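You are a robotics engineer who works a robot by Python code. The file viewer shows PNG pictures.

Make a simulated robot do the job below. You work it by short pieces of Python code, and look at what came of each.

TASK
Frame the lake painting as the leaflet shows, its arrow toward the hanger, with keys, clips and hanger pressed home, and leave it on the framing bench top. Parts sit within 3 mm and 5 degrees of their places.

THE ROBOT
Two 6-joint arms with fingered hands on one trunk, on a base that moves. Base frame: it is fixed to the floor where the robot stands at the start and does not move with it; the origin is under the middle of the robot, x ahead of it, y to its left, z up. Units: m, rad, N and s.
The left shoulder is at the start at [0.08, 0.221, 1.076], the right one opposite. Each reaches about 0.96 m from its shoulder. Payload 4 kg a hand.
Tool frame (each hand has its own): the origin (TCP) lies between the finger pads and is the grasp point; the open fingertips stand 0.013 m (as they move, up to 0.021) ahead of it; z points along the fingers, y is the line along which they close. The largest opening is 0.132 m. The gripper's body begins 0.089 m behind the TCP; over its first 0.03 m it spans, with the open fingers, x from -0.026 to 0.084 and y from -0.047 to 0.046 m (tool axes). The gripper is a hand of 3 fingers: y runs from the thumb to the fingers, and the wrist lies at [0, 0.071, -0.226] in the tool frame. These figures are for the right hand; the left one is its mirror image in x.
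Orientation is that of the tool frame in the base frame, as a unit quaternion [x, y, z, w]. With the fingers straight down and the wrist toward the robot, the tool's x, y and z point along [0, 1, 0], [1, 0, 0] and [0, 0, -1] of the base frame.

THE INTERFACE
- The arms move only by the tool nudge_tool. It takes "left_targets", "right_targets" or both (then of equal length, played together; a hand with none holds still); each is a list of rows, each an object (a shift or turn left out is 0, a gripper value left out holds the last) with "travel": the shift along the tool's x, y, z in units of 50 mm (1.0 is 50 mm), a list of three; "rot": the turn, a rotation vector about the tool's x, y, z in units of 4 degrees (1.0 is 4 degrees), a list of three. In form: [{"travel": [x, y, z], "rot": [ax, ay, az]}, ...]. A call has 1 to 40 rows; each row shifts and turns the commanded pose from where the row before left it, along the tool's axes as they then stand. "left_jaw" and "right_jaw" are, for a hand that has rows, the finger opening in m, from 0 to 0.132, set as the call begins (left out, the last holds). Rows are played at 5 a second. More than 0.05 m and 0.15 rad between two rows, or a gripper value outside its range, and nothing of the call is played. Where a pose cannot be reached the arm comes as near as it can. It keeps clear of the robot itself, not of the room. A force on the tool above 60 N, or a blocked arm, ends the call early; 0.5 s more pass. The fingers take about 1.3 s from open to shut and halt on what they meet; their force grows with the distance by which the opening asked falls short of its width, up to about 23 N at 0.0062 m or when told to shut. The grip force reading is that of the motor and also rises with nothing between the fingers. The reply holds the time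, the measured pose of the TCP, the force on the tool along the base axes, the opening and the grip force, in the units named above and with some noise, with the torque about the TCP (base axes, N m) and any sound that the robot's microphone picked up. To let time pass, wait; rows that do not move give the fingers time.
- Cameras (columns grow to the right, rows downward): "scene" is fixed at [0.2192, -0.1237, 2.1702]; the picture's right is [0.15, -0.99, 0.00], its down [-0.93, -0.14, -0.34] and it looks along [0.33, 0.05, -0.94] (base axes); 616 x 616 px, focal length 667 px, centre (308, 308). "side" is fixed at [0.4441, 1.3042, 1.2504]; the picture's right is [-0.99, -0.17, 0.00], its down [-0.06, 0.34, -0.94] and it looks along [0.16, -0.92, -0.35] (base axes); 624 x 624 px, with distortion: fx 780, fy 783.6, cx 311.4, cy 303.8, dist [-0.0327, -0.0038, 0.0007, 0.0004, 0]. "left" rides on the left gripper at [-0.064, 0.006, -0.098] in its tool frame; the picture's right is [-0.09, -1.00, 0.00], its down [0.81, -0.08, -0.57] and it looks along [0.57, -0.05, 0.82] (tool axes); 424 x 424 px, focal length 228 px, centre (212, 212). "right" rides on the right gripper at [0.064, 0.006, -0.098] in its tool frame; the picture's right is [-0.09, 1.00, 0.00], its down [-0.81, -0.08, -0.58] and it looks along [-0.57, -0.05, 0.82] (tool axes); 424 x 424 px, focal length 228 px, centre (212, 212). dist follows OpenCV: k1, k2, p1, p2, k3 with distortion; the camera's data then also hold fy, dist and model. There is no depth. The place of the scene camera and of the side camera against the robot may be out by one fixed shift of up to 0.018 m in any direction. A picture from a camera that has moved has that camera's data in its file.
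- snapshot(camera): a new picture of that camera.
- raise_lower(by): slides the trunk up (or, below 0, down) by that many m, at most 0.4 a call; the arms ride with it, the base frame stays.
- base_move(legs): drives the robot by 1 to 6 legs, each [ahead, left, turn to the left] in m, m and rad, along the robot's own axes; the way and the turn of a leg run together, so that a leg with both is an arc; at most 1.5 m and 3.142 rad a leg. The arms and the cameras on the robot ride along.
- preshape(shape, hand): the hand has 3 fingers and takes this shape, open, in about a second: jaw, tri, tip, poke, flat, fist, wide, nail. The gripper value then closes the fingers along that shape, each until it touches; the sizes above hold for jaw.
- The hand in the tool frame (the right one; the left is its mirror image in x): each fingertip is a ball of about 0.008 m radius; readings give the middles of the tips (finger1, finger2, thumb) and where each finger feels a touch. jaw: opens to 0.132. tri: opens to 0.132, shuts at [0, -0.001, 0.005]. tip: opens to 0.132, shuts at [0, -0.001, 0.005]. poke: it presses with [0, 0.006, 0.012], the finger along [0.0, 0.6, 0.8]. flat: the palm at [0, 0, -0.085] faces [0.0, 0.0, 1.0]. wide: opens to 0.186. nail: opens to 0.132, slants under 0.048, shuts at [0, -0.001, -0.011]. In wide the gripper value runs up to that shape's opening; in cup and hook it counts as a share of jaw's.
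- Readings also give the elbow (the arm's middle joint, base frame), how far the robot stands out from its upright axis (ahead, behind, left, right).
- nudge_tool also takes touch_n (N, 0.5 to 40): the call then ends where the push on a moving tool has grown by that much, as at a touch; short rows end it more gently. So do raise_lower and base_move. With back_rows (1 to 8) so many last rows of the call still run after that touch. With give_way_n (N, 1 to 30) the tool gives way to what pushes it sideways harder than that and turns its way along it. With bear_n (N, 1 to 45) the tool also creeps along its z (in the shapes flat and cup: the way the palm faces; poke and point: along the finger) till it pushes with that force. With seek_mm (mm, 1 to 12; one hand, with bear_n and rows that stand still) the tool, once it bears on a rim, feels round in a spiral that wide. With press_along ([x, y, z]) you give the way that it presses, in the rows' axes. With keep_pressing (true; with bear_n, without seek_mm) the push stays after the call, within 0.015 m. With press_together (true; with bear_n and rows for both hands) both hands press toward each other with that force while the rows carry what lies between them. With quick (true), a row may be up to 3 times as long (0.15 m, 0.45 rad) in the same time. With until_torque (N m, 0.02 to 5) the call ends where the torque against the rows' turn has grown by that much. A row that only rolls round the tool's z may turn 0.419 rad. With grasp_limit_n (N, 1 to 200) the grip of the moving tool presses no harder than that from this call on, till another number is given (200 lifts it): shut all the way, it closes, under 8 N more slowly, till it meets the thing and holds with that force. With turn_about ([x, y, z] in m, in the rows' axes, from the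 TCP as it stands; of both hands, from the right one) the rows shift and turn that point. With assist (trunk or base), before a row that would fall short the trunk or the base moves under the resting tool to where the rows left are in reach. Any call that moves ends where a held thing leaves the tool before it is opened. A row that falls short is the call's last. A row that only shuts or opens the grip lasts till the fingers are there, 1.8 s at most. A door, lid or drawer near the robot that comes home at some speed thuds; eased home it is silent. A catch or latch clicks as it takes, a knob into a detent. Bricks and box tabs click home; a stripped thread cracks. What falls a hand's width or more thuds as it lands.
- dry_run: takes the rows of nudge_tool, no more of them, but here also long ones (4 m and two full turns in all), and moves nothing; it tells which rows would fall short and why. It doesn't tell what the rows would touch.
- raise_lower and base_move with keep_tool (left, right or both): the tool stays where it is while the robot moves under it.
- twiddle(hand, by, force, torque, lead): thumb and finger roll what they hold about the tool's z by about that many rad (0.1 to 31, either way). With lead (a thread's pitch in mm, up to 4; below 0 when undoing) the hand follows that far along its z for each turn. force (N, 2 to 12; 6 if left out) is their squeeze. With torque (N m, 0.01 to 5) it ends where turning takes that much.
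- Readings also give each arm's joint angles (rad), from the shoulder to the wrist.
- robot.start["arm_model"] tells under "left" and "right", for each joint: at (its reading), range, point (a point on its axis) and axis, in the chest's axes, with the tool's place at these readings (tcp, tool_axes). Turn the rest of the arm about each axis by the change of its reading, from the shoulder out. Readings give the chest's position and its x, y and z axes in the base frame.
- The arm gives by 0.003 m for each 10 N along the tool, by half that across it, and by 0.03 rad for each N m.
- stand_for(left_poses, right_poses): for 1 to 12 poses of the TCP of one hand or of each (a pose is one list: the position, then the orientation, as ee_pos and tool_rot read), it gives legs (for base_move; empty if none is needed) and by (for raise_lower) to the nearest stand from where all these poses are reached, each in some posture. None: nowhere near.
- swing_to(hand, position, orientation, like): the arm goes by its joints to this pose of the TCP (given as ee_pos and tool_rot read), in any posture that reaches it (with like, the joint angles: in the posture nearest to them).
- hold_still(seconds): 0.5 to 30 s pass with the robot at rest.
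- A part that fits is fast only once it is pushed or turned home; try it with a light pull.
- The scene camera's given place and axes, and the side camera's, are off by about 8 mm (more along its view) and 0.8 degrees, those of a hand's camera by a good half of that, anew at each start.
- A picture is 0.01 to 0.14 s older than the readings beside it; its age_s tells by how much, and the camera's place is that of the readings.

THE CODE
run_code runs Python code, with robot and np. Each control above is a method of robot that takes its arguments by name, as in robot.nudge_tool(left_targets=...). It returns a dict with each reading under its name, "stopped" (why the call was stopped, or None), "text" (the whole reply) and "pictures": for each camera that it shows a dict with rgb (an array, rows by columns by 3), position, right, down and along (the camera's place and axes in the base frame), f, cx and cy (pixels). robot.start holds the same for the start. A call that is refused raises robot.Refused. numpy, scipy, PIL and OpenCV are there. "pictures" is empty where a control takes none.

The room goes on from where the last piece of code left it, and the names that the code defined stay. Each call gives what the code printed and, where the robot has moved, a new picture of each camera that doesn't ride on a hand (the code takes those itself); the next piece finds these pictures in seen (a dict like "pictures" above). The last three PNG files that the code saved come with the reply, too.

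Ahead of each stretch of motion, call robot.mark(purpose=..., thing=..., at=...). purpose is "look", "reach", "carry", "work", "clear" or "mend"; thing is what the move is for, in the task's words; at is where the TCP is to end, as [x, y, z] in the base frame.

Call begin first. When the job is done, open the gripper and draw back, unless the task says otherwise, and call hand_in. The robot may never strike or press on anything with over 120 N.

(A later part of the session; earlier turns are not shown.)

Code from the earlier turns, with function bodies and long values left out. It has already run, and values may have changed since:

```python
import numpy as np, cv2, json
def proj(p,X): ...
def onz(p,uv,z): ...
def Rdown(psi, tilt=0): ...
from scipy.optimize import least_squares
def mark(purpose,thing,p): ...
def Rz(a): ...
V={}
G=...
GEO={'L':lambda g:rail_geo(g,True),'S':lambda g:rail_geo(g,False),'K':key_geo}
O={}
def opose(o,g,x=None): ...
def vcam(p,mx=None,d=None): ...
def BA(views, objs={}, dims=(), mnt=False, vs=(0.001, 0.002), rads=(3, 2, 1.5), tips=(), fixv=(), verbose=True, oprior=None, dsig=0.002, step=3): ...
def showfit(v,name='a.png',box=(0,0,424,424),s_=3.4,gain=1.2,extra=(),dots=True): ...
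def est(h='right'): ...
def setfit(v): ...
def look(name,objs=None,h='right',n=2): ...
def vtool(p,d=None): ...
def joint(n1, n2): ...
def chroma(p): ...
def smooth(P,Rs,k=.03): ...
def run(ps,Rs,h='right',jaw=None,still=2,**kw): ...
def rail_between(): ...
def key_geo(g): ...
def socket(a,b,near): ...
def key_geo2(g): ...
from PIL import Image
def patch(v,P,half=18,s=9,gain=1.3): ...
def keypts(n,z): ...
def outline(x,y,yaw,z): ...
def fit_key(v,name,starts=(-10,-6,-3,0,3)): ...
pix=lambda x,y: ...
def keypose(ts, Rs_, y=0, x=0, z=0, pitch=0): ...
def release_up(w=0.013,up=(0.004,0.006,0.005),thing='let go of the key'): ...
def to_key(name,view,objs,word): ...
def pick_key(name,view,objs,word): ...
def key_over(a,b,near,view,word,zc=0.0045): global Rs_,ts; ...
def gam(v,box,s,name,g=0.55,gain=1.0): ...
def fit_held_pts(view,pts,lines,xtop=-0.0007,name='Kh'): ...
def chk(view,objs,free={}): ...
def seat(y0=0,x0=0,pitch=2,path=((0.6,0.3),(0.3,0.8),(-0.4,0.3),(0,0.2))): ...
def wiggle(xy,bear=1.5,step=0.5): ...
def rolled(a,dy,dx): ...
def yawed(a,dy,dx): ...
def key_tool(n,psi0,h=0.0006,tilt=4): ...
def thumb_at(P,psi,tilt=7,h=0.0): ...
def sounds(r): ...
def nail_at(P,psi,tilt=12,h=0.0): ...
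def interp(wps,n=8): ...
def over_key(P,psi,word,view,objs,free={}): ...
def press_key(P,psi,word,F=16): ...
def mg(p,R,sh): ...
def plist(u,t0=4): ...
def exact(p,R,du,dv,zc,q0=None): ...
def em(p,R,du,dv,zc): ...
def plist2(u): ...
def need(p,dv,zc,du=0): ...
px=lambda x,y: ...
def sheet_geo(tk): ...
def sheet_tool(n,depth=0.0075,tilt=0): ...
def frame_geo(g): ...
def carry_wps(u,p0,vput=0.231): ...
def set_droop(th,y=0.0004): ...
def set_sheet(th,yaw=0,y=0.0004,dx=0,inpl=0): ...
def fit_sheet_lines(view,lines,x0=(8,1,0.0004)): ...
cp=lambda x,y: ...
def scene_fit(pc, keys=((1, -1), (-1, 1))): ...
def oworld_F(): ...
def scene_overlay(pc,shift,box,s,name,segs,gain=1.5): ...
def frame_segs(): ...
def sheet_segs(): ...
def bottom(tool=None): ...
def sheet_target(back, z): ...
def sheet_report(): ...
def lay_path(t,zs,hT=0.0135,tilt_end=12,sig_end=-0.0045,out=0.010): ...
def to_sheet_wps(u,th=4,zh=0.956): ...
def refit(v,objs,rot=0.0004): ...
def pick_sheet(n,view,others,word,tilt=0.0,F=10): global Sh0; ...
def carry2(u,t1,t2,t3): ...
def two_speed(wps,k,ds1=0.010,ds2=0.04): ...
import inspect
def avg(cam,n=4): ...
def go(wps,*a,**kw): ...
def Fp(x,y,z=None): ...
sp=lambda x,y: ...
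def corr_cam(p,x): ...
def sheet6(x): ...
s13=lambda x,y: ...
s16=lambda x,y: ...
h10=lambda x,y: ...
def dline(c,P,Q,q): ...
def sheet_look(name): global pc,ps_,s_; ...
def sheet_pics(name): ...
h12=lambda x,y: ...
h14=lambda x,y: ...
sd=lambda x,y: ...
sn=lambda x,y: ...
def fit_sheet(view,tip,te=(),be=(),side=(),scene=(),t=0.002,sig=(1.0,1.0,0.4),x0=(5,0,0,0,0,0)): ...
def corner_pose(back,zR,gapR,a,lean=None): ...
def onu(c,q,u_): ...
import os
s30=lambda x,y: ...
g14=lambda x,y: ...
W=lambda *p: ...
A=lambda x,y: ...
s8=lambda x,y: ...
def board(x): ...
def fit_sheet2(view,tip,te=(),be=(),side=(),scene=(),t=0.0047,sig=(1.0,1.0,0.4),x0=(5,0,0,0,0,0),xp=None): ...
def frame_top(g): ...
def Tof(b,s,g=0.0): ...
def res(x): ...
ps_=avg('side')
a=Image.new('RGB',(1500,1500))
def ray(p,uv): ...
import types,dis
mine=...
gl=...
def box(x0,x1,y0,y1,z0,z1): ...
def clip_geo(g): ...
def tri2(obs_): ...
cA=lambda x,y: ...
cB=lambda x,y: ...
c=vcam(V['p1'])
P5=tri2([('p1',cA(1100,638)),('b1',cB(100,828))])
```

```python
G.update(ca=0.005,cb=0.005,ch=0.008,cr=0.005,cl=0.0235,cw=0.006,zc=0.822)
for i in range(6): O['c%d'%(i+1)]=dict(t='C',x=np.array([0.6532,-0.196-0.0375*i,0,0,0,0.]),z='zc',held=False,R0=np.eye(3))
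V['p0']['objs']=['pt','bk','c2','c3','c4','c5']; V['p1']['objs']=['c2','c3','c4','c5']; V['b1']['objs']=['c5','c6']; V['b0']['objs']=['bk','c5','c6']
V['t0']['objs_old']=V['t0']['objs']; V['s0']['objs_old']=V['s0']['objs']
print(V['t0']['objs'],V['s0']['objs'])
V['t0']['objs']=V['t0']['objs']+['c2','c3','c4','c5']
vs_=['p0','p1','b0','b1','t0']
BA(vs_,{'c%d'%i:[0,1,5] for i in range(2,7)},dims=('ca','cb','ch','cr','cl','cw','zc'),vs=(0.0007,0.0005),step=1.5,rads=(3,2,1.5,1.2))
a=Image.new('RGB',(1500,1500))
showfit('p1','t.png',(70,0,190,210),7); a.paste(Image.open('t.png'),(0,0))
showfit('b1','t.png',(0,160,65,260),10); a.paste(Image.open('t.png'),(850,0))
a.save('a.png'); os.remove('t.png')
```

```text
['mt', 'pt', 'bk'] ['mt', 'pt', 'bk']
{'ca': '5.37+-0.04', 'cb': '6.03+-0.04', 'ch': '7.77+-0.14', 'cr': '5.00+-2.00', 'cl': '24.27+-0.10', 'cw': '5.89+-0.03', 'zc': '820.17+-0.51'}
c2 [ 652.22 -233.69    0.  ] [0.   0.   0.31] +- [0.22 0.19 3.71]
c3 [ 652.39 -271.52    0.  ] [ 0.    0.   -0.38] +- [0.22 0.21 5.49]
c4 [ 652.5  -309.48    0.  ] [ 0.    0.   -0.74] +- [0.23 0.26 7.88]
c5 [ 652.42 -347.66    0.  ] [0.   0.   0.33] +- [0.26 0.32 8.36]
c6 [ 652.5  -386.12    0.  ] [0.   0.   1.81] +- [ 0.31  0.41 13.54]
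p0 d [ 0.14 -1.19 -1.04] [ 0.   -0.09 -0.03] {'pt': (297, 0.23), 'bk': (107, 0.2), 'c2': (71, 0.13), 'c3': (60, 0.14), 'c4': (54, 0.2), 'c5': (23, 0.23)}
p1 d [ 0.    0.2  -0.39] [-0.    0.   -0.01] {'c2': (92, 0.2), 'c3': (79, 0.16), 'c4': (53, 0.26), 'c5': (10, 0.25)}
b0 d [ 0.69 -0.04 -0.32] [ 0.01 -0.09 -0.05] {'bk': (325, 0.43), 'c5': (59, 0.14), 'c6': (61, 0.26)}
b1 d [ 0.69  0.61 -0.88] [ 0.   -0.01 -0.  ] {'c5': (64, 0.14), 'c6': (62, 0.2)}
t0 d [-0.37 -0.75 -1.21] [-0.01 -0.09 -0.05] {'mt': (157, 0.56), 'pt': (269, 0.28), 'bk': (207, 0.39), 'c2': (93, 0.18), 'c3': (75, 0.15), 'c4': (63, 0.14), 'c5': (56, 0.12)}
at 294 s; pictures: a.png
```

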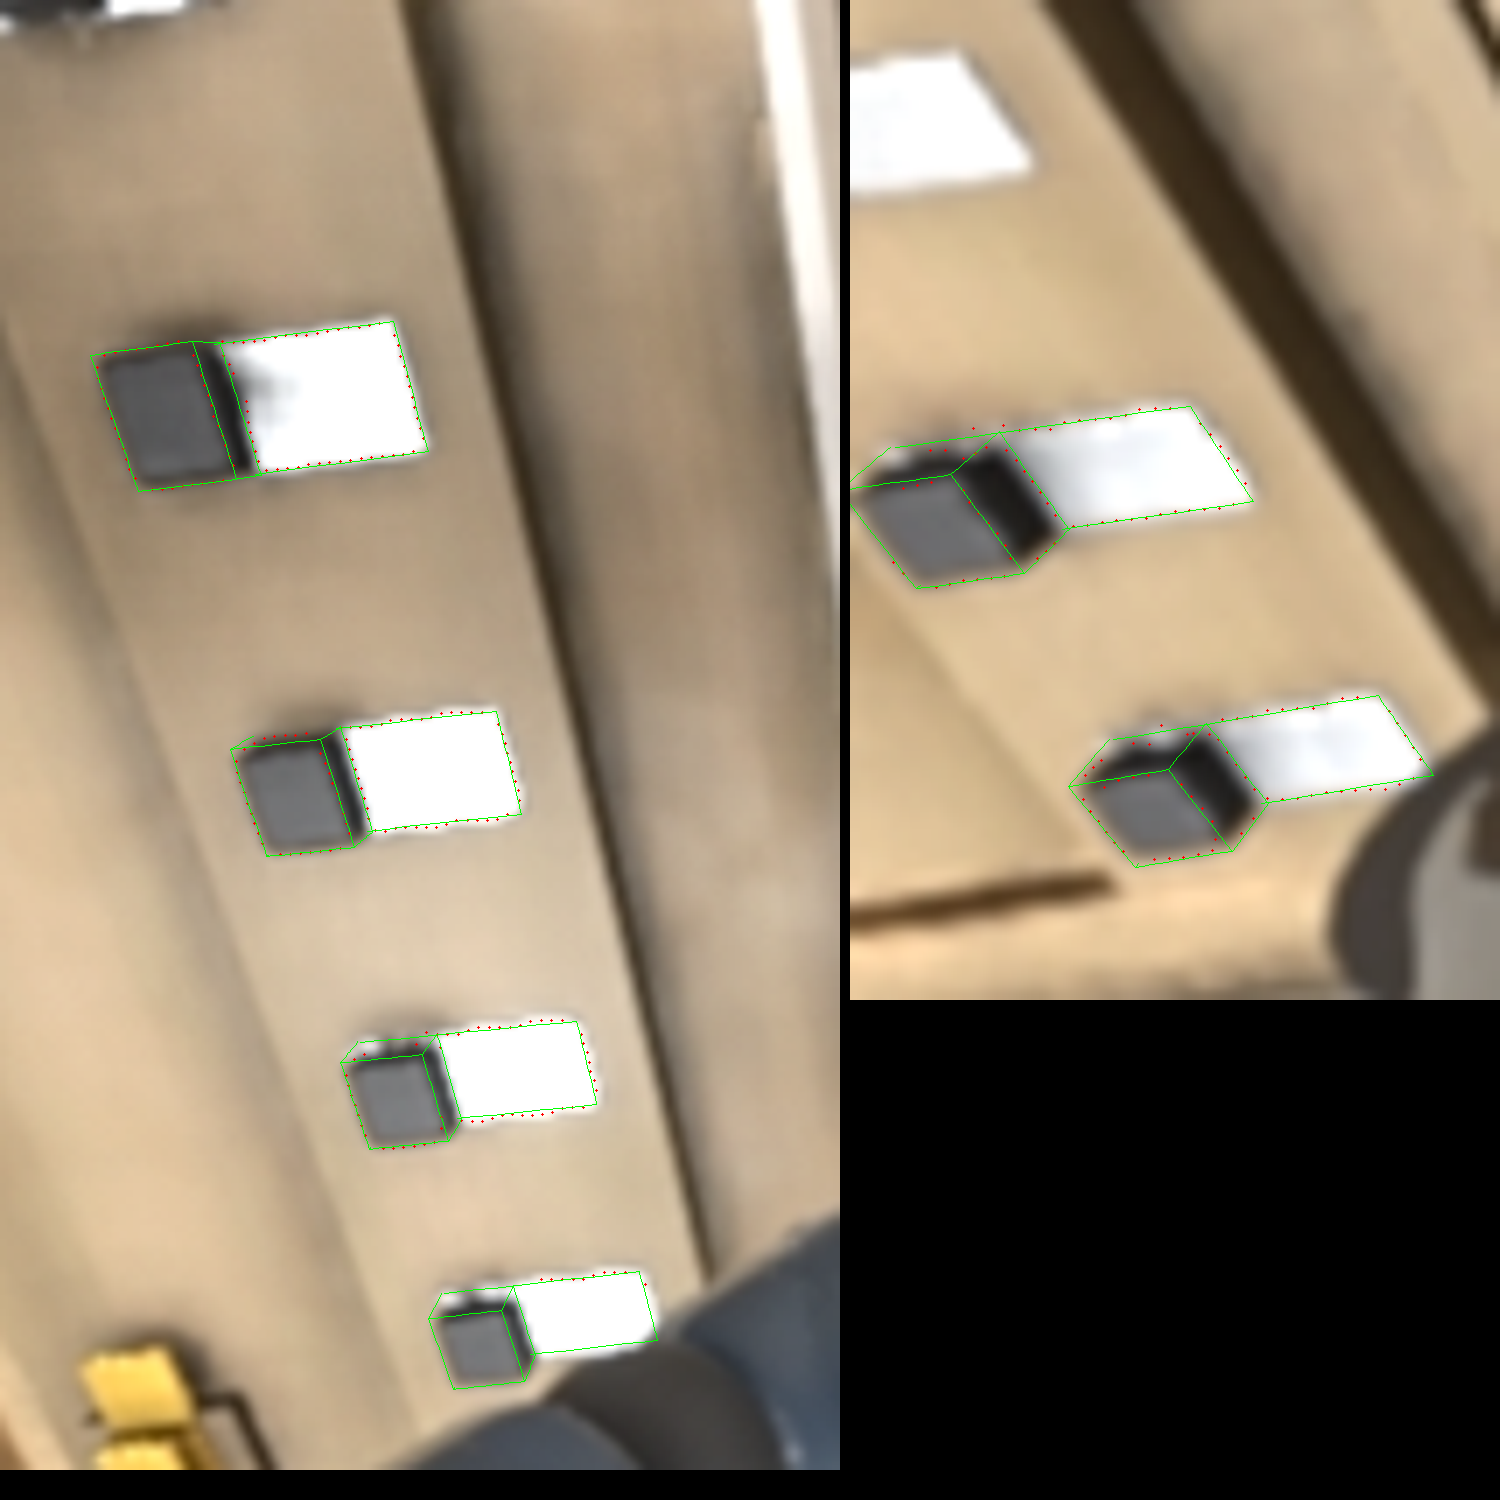

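```python
fs=[(int(''.join(ch for ch in f.__code__.co_filename if ch.isdigit())),nm) for nm,f in globals().items() if isinstance(f,types.FunctionType) and f.__code__.co_filename.startswith('code')]
print(sorted(x for x in fs if 70<x[0]<160))
for k in V:
    if k[0] in 'jkmnoqr' or k in ('i0',):
        v=V[k]; p,R=vtool(v); print(k,v['shape'],v['w'],np.round(p,4),'psi %.0f'%np.degrees(np.arctan2(R[1,1],R[0,1])),np.round(v['tips']*1000,1).tolist(),v['objs'])
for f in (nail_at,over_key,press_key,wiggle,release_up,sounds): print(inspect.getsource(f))
```

```text
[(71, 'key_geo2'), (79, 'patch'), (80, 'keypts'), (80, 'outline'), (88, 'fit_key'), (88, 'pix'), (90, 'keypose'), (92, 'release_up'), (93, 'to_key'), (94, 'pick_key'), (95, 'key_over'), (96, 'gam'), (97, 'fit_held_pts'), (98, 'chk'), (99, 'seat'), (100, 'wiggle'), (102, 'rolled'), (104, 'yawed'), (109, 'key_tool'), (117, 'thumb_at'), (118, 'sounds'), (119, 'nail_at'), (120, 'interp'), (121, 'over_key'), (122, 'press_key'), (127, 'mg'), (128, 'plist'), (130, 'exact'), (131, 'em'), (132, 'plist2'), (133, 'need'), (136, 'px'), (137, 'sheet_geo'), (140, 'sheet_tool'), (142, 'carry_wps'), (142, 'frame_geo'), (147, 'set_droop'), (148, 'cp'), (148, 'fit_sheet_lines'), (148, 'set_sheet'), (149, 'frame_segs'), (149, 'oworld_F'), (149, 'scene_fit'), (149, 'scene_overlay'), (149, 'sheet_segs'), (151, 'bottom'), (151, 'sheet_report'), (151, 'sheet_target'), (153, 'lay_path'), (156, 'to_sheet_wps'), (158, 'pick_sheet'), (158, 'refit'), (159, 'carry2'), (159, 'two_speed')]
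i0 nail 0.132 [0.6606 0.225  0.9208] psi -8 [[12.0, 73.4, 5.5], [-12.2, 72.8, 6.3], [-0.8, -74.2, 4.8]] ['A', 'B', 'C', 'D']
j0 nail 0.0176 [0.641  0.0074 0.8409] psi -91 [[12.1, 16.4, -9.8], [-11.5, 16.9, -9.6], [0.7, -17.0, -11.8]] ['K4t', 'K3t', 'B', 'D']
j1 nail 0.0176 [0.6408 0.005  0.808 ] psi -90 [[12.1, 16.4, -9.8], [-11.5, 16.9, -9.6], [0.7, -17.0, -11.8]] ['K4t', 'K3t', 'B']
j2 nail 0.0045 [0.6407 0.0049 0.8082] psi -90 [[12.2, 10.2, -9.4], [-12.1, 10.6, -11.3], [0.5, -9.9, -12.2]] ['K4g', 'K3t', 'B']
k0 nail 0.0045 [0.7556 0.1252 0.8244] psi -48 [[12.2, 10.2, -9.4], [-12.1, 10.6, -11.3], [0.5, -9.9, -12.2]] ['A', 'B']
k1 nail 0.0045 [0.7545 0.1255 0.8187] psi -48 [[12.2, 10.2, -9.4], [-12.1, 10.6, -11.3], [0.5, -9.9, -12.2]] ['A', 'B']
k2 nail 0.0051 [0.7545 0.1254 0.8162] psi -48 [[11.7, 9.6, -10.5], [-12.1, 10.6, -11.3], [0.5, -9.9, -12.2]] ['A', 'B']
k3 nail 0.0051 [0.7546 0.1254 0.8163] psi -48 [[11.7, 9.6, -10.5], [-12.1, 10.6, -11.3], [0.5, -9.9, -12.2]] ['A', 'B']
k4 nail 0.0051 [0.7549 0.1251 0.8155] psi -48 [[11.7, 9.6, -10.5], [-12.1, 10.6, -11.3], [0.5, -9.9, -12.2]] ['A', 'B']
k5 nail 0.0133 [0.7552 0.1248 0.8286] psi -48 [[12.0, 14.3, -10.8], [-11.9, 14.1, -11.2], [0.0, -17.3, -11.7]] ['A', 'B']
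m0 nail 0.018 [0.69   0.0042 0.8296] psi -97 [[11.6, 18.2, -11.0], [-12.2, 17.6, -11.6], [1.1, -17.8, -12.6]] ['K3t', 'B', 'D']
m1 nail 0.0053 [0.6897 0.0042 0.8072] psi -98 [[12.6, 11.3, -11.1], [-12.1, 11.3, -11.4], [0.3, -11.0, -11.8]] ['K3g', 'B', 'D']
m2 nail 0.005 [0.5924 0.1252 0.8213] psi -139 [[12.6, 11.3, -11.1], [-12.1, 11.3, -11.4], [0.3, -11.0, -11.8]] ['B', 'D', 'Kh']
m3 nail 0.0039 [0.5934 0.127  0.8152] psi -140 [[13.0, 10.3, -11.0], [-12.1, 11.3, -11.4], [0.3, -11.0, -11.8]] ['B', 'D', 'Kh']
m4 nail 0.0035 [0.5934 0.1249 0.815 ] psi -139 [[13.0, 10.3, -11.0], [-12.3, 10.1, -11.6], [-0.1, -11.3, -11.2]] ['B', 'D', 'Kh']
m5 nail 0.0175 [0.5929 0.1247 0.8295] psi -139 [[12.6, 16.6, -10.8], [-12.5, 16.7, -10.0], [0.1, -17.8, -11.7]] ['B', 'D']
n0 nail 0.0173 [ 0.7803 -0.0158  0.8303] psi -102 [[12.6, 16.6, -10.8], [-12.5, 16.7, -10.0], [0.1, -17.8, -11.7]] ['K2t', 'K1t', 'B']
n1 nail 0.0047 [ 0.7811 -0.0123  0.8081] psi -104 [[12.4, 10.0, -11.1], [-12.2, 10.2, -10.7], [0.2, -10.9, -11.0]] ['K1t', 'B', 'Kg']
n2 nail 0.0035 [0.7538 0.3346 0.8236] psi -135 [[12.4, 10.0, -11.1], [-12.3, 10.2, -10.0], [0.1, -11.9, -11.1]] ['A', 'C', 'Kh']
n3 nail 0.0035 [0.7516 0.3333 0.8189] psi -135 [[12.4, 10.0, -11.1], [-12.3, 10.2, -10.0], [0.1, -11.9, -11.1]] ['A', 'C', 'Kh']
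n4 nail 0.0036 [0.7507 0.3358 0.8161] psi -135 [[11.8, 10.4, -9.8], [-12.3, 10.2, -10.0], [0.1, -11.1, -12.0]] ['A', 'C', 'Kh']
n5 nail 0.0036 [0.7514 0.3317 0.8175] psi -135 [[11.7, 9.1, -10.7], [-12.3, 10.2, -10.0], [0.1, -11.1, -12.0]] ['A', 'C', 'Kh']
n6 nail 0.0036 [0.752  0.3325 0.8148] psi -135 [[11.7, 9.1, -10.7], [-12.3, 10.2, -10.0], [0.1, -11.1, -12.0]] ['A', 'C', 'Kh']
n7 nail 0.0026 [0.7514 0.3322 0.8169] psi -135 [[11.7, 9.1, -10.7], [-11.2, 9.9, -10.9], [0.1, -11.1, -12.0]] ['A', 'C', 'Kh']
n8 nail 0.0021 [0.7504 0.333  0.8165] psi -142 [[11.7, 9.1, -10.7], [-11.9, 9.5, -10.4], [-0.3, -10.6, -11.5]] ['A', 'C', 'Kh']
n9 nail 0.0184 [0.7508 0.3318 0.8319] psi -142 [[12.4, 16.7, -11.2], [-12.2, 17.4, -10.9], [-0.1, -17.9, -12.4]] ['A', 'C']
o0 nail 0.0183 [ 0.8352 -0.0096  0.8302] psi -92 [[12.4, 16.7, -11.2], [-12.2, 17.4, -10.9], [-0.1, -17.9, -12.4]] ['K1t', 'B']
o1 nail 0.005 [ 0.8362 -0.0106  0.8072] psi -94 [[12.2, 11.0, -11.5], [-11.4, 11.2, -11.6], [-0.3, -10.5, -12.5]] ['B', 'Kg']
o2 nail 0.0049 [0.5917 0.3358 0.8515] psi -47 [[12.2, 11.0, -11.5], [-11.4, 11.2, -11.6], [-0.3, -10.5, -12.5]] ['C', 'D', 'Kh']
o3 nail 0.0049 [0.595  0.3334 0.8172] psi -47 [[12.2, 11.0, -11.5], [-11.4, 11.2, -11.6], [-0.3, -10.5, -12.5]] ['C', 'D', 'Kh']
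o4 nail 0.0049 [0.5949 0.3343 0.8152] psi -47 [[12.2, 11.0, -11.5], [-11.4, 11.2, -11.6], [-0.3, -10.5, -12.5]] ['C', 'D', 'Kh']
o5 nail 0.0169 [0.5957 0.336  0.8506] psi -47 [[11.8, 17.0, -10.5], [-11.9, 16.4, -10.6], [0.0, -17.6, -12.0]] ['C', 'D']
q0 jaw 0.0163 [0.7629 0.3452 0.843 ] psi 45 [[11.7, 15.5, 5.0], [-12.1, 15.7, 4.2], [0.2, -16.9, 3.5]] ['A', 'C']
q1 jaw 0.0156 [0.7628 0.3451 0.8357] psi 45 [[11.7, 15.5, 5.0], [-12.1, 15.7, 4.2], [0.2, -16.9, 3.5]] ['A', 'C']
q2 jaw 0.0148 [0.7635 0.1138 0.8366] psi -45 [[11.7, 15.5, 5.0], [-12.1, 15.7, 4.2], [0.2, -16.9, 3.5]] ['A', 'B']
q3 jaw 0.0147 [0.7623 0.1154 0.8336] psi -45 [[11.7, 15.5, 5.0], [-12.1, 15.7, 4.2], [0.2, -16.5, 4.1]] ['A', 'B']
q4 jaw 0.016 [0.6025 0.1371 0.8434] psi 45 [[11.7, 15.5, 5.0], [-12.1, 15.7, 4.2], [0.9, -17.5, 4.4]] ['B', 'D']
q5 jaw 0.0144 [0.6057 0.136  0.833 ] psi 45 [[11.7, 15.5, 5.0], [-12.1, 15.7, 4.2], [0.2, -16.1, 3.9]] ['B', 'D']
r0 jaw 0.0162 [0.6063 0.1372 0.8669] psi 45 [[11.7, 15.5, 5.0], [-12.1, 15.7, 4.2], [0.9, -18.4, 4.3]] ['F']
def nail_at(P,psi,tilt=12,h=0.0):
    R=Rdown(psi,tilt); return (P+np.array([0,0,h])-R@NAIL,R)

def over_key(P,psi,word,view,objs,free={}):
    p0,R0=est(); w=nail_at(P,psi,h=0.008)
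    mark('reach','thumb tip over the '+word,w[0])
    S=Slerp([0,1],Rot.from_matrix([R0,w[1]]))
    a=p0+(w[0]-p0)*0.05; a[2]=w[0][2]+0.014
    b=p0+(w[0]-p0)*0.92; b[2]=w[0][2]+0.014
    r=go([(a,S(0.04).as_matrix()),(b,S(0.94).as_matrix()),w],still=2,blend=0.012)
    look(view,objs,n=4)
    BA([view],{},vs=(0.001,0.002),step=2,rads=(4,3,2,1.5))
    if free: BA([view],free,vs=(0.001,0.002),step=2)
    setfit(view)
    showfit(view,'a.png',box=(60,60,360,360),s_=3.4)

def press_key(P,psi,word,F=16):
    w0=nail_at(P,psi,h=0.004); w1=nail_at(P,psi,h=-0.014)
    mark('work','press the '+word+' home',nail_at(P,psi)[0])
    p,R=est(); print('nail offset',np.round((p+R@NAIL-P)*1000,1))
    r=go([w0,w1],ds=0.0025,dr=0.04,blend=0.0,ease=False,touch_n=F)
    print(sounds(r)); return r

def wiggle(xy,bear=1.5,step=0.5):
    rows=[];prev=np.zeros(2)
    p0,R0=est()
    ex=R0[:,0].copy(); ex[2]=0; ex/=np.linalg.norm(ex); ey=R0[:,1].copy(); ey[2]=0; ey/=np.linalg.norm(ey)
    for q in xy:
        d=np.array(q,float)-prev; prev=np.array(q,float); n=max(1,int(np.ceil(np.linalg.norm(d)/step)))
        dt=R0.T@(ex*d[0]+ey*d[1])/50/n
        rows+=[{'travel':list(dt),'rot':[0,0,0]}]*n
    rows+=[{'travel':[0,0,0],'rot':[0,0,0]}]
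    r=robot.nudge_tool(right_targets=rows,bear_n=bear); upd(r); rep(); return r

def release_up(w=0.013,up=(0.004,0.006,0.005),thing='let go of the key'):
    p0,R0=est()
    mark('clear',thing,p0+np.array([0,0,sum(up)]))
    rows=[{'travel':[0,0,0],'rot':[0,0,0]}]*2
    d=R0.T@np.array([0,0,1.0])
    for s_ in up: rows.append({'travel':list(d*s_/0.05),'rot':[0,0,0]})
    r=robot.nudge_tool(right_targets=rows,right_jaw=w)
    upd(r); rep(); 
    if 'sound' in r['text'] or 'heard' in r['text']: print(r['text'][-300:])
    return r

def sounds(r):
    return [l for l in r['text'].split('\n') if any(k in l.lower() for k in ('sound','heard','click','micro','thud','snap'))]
at 294 s; pictures: none, as the robot has not moved
```

```python
a=Image.new('RGB',(1500,1500))
for i,k in enumerate(['m0','m1','o2','o5']):
    gam(k,(150,130,275,255),6,'t.png',0.6,1.0); a.paste(Image.open('t.png'),(i%2*750,i//2*750))
a.save('a.png'); os.remove('t.png')
a=Image.new('RGB',(1500,750))
gam('b8',(115,290,165,340),15,'t.png',1.6,1.0); a.paste(Image.open('t.png'),(0,0))
scene_overlay(ps_,np.zeros(2),np.array([25,280,135,365]),6.8,'t.png',[],gain=1.3); a.paste(Image.open('t.png'),(750,0))
a.save('b.png'); os.remove('t.png')
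```

```text
at 294 s; pictures: a.png, b.png
```

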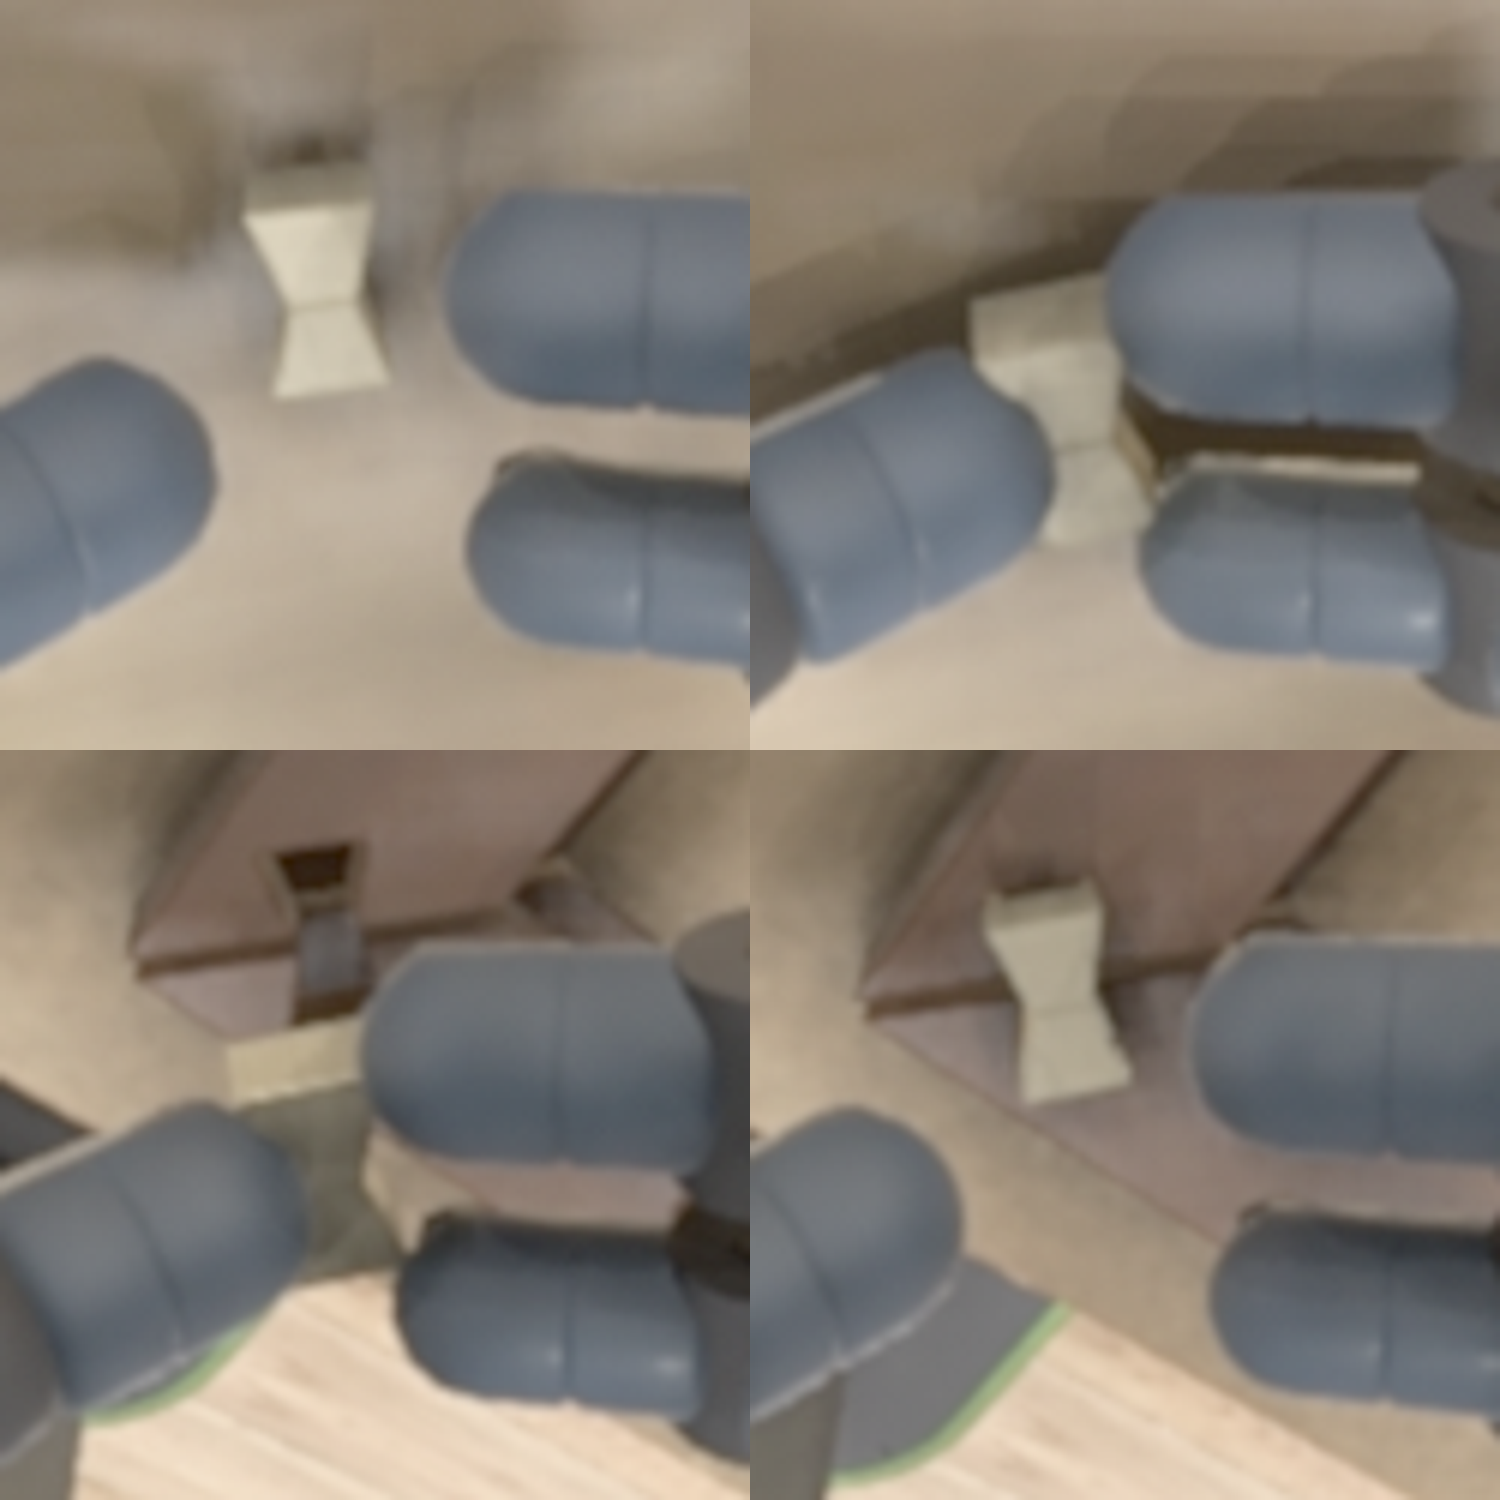

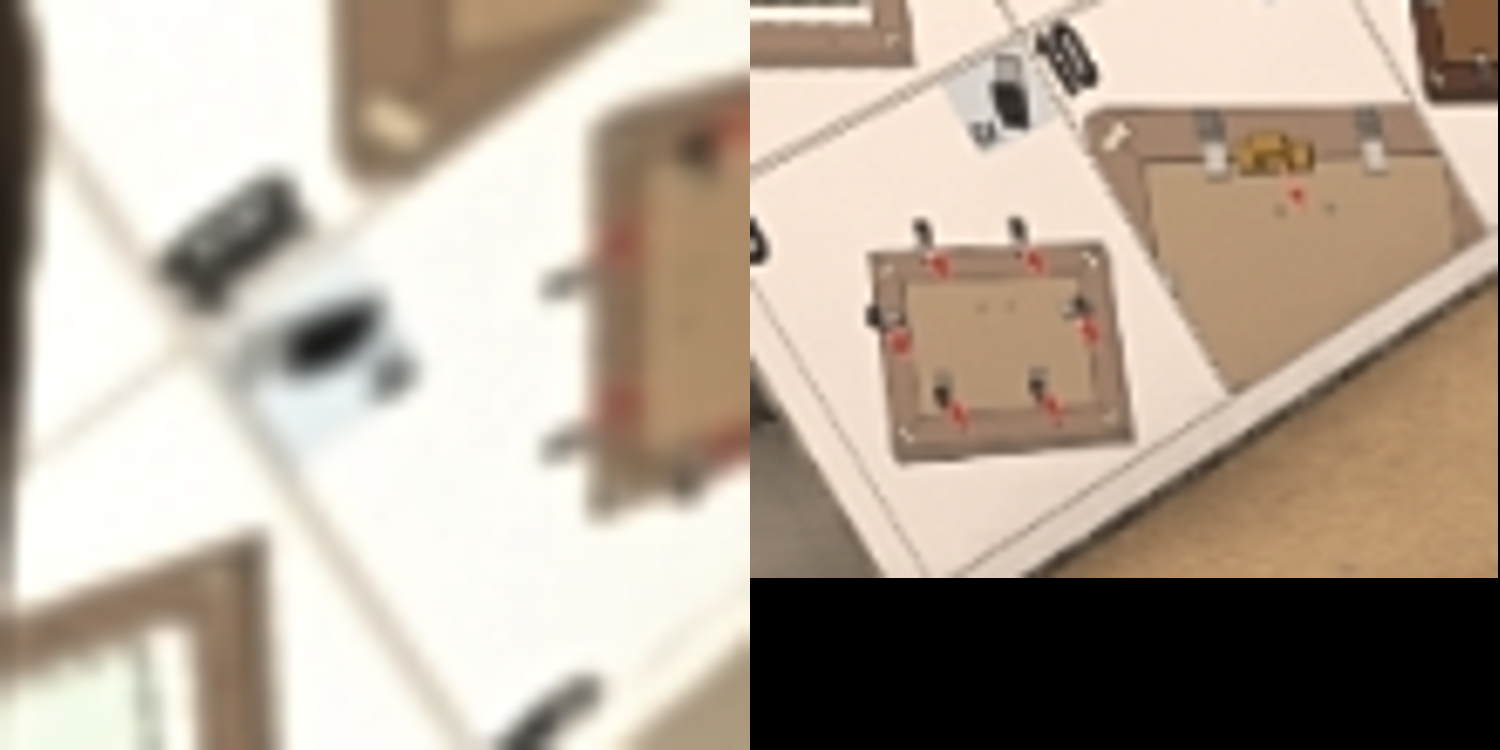

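```python
def in_tool(v,q,z):
    o,d=ray(vcam(V[v]),q); p,R=vtool(V[v]); o=R.T@(o-p); d=R.T@d; return np.round((o+d*(z-o[2])/d[2])*1000,1)
m6=lambda x,y:np.array([150+x/6-0.5,130+y/6-0.5])
for z in (-0.002,-0.0008): print('nail',z,in_tool('m0',m6(97,357),z),in_tool('m0',m6(515,192),z),in_tool('m0',m6(515,453),z))
print(V['m0']['tips']*1000)
a=Image.new('RGB',(1500,1500))
gam('b0',(150,130,275,255),6,'t.png',0.6,1.0); a.paste(Image.open('t.png'),(0,0))
gam('p0',(150,130,275,255),6,'t.png',0.6,1.0); a.paste(Image.open('t.png'),(750,0))
gam('q0',(150,130,275,255),6,'t.png',0.6,1.0); a.paste(Image.open('t.png'),(0,750))
gam('r0',(150,130,275,255),6,'t.png',0.6,1.0); a.paste(Image.open('t.png'),(750,750))
a.save('a.png'); os.remove('t.png')
def blk_geo(g):
    v,t,b,r,f=box(-g['bx'],g['bx'],-g['by'],g['by'],G['zt']-g['zk'],0); return v,t+b+r,f
GEO['Blk']=blk_geo; G.update(bx=0.026,by=0.115,zk=0.817)
O['blk']=dict(t='Blk',x=np.array([0.658,-0.291,0,0,0,0.]),z='zk',held=False,R0=np.eye(3))
a=Image.new('RGB',(1500,1500))
showfit('b1','t.png',(0,140,80,270),9,extra=('blk',)); a.paste(Image.open('t.png'),(0,0))
showfit('p1','t.png',(40,0,190,230),5,extra=('blk',)); a.paste(Image.open('t.png'),(740,0))
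showfit('t8','t.png',(215,380,295,424),7,extra=('blk',)); a.paste(Image.open('t.png'),(0,1180))
a.save('b.png'); os.remove('t.png')
```

```text
nail -0.002 [  5.2 -19.   -2. ] [15.9 15.1 -2. ] [-7.6 14.2 -2. ]
nail -0.0008 [  4.6 -19.4  -0.8] [15.4 15.2 -0.8] [-8.4 14.3 -0.8]
[[ 11.6  18.2 -11. ]
 [-12.2  17.6 -11.6]
 [  1.1 -17.8 -12.6]]
at 294 s; pictures: a.png, b.png
```

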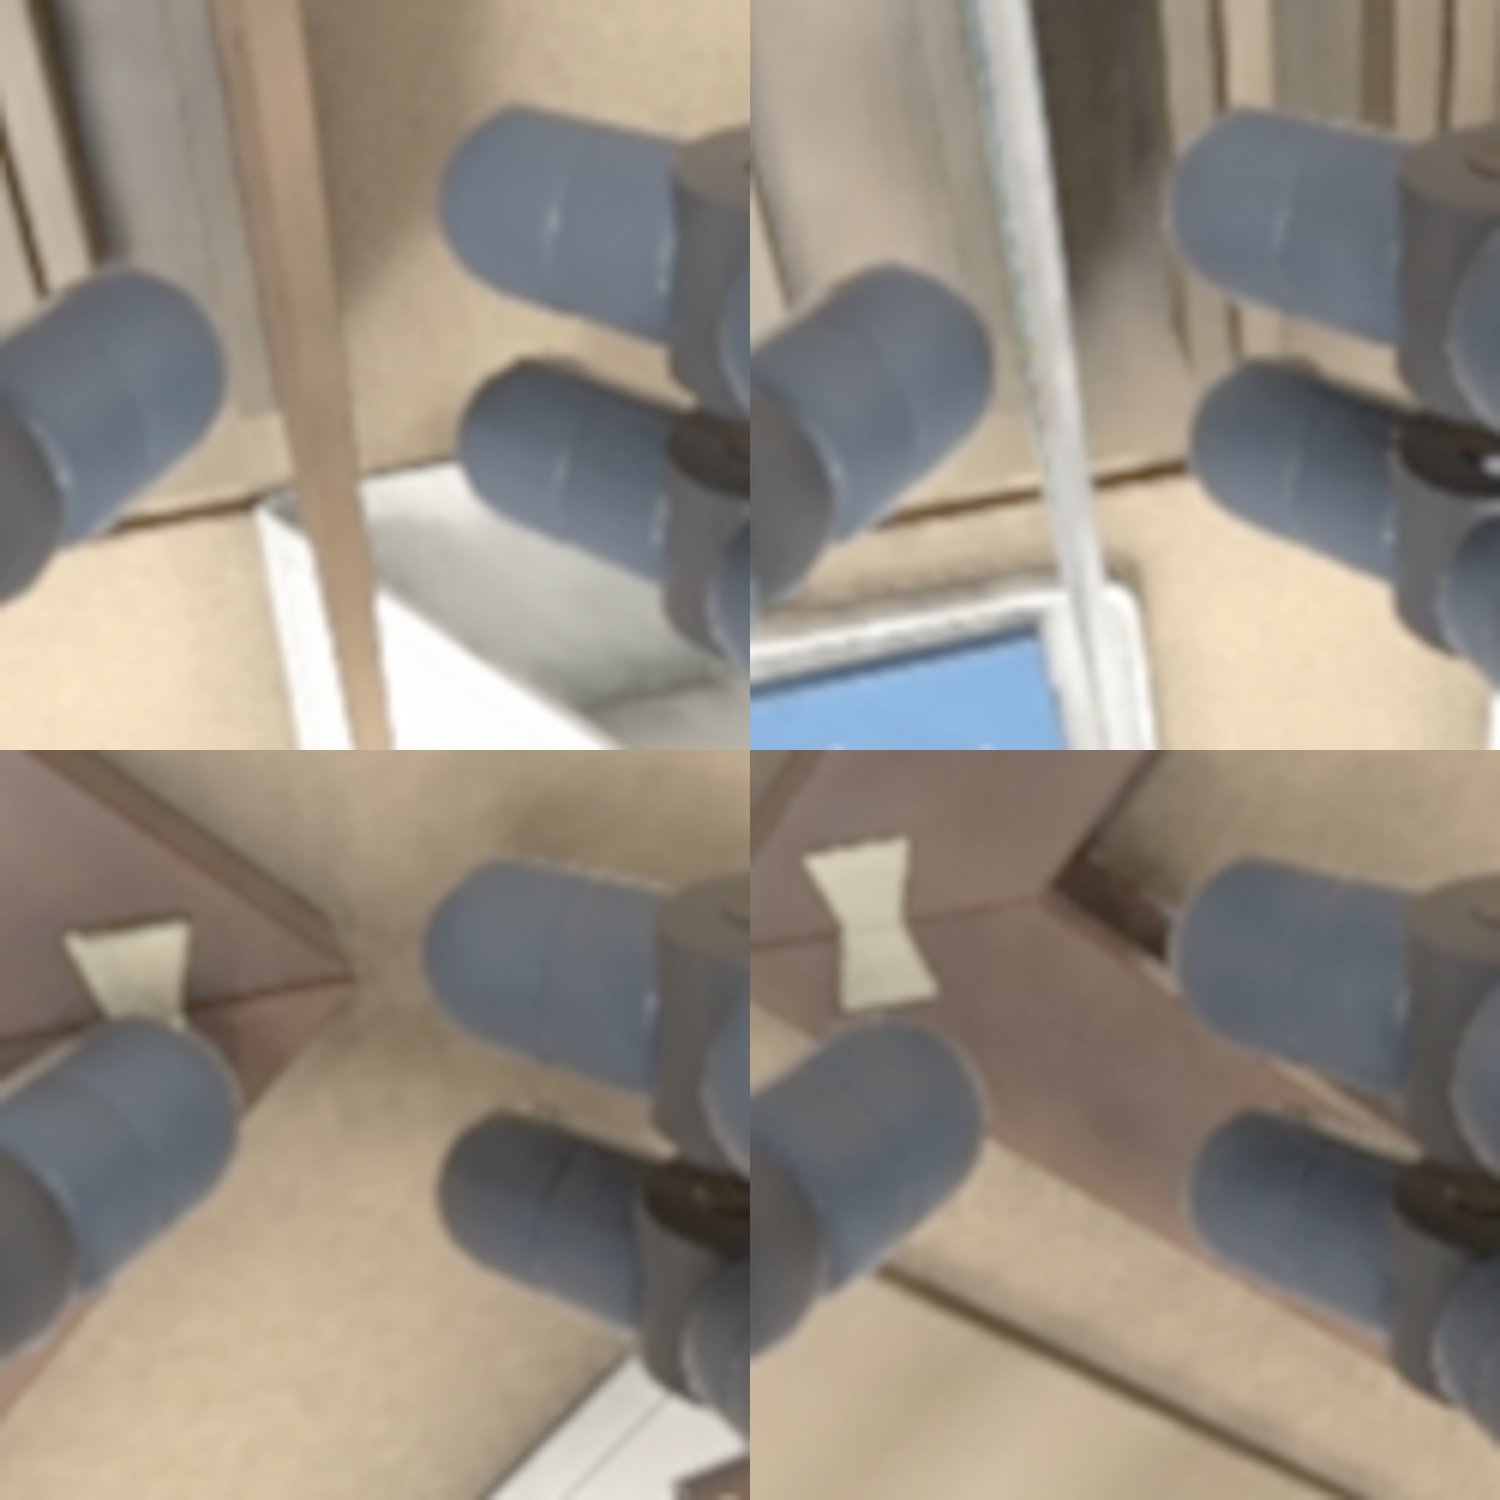

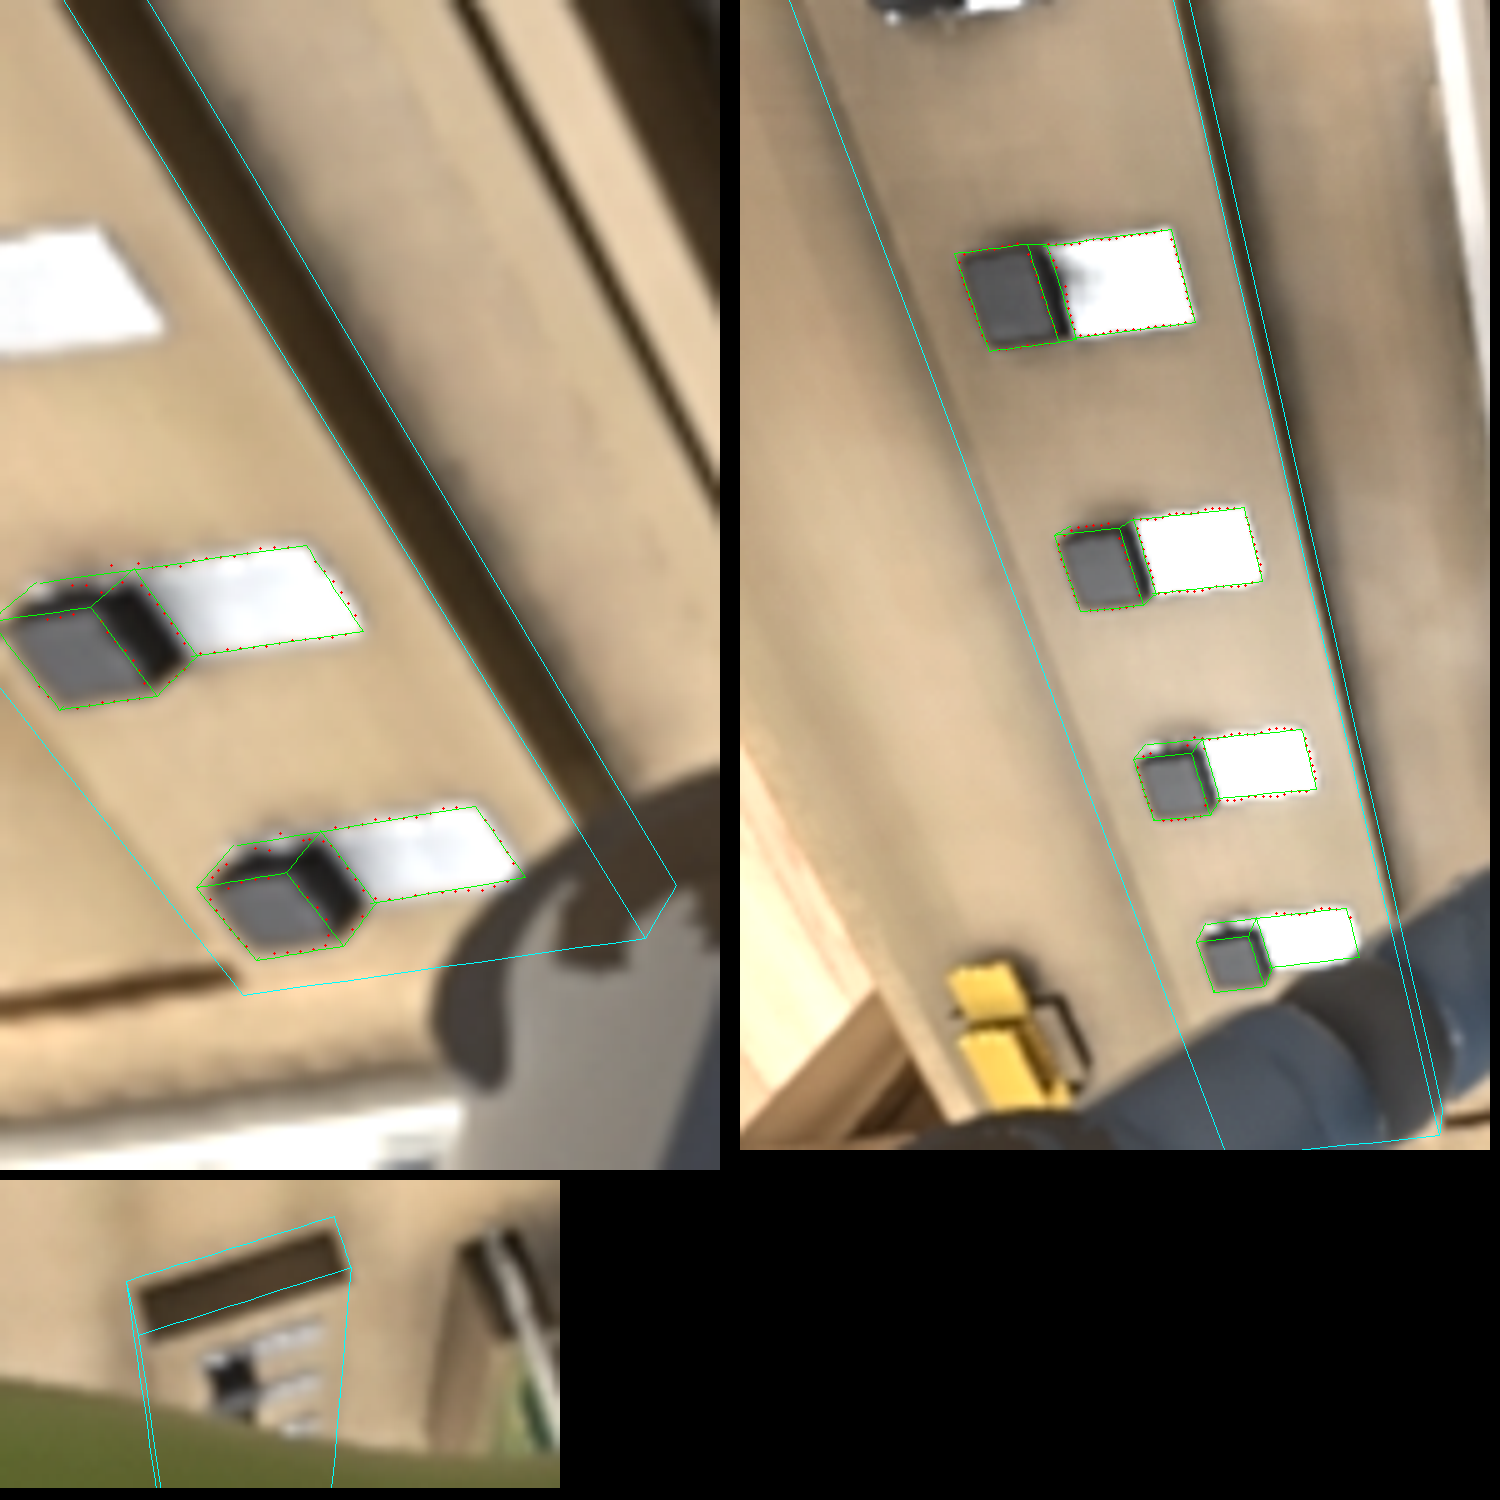

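```python
G['zk']=0.8168
O['c1']['x'][:]=[0.6522,-0.1957,0,0,0,0]
for i in range(2,7): O['c%d'%i]['x'][5]=0
KY=0.0015; TILT=1.5
def clip_tool(n,up=0.0):
    t,R=opose(O[n],G); psi=np.degrees(O[n]['x'][5]); Rt=Rdown(psi,TILT)
    p=np.array([t[0],t[1],G['zk']+0.0158+up])-Rz(psi)@np.array([KY+0.0001,0,0])
    return p,Rt
def travel(p1,psi1,tilt1=TILT,zc_=0.868,psi0=None,lift=0.018,down=0.010):
    # up, across with the turn on the way, down
    p0,R0=est()
    if psi0 is None: psi0=np.degrees(np.arctan2(R0[1,1],R0[0,1]))
    tilt0=np.degrees(np.arcsin(R0[2,1]))
    w=[(np.array([p0[0],p0[1],max(p0[2]+0.004,min(p0[2]+lift,zc_))]),R0)]
    for k in (0.06,0.2,0.35,0.5,0.65,0.8,0.94):
        p=p0+(p1-p0)*k; p[2]=zc_; w.append((p,Rdown(psi0+(psi1-psi0)*np.clip((k-0.03)/0.93,0,1),tilt0+(tilt1-tilt0)*min(1,k*2))))
    R1=Rdown(psi1,tilt1)
    if p1[2]+down<zc_: w.append((np.array([p1[0],p1[1],p1[2]+down]),R1))
    w.append((p1,R1)); return w
ph,Rh=clip_tool('c1',0.017)
w=travel(ph,0,psi0=180,zc_=0.87)
mark('reach','first clip',ph)
r=go(w,jaw=0.016,blend=0.015,ds=0.04,dr=0.14,still=2)
look('u0',['c1','c2','c3','c4'],n=4)
BA(['u0'],{'c1':[0,1,5]},vs=(0.001,0.0005),step=1.5,rads=(4,3,2,1.5)); setfit('u0')
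showfit('u0','a.png',(130,110,300,340),6.4)
gam('u0',(170,130,250,210),16,'b.png',0.6,1.0)
```

```text
check right rows 25 min margins [0.86 1.03 1.06 1.88 0.01 1.29] ik err 0.0000 max dq 0.09 end q [ 0.38  0.14  1.16 -0.25 -1.93 -0.4 ]
t 300.3 right p [ 0.6514 -0.1965  0.8488] psi -0.0 F [ 0.2 -0.  -0. ] w 0.0157 grip 0.1 stopped None
   cam [ 0.6497 -0.1961  0.8473] err mm [-0.9 -0.4 -2.3] deg [ 0.04 -0.14 -0.02]
c1 [ 652.2 -195.7    0. ] [0. 0. 0.] +- [ 10.  10. 200.]
u0 d [-0.12  0.24 -2.27] [ 0.01 -0.   -0.  ] {'c2': (7, 0.05), 'c3': (81, 0.3), 'c4': (68, 0.27)}
at 300 s; pictures: scene, side, a.png, b.png
```

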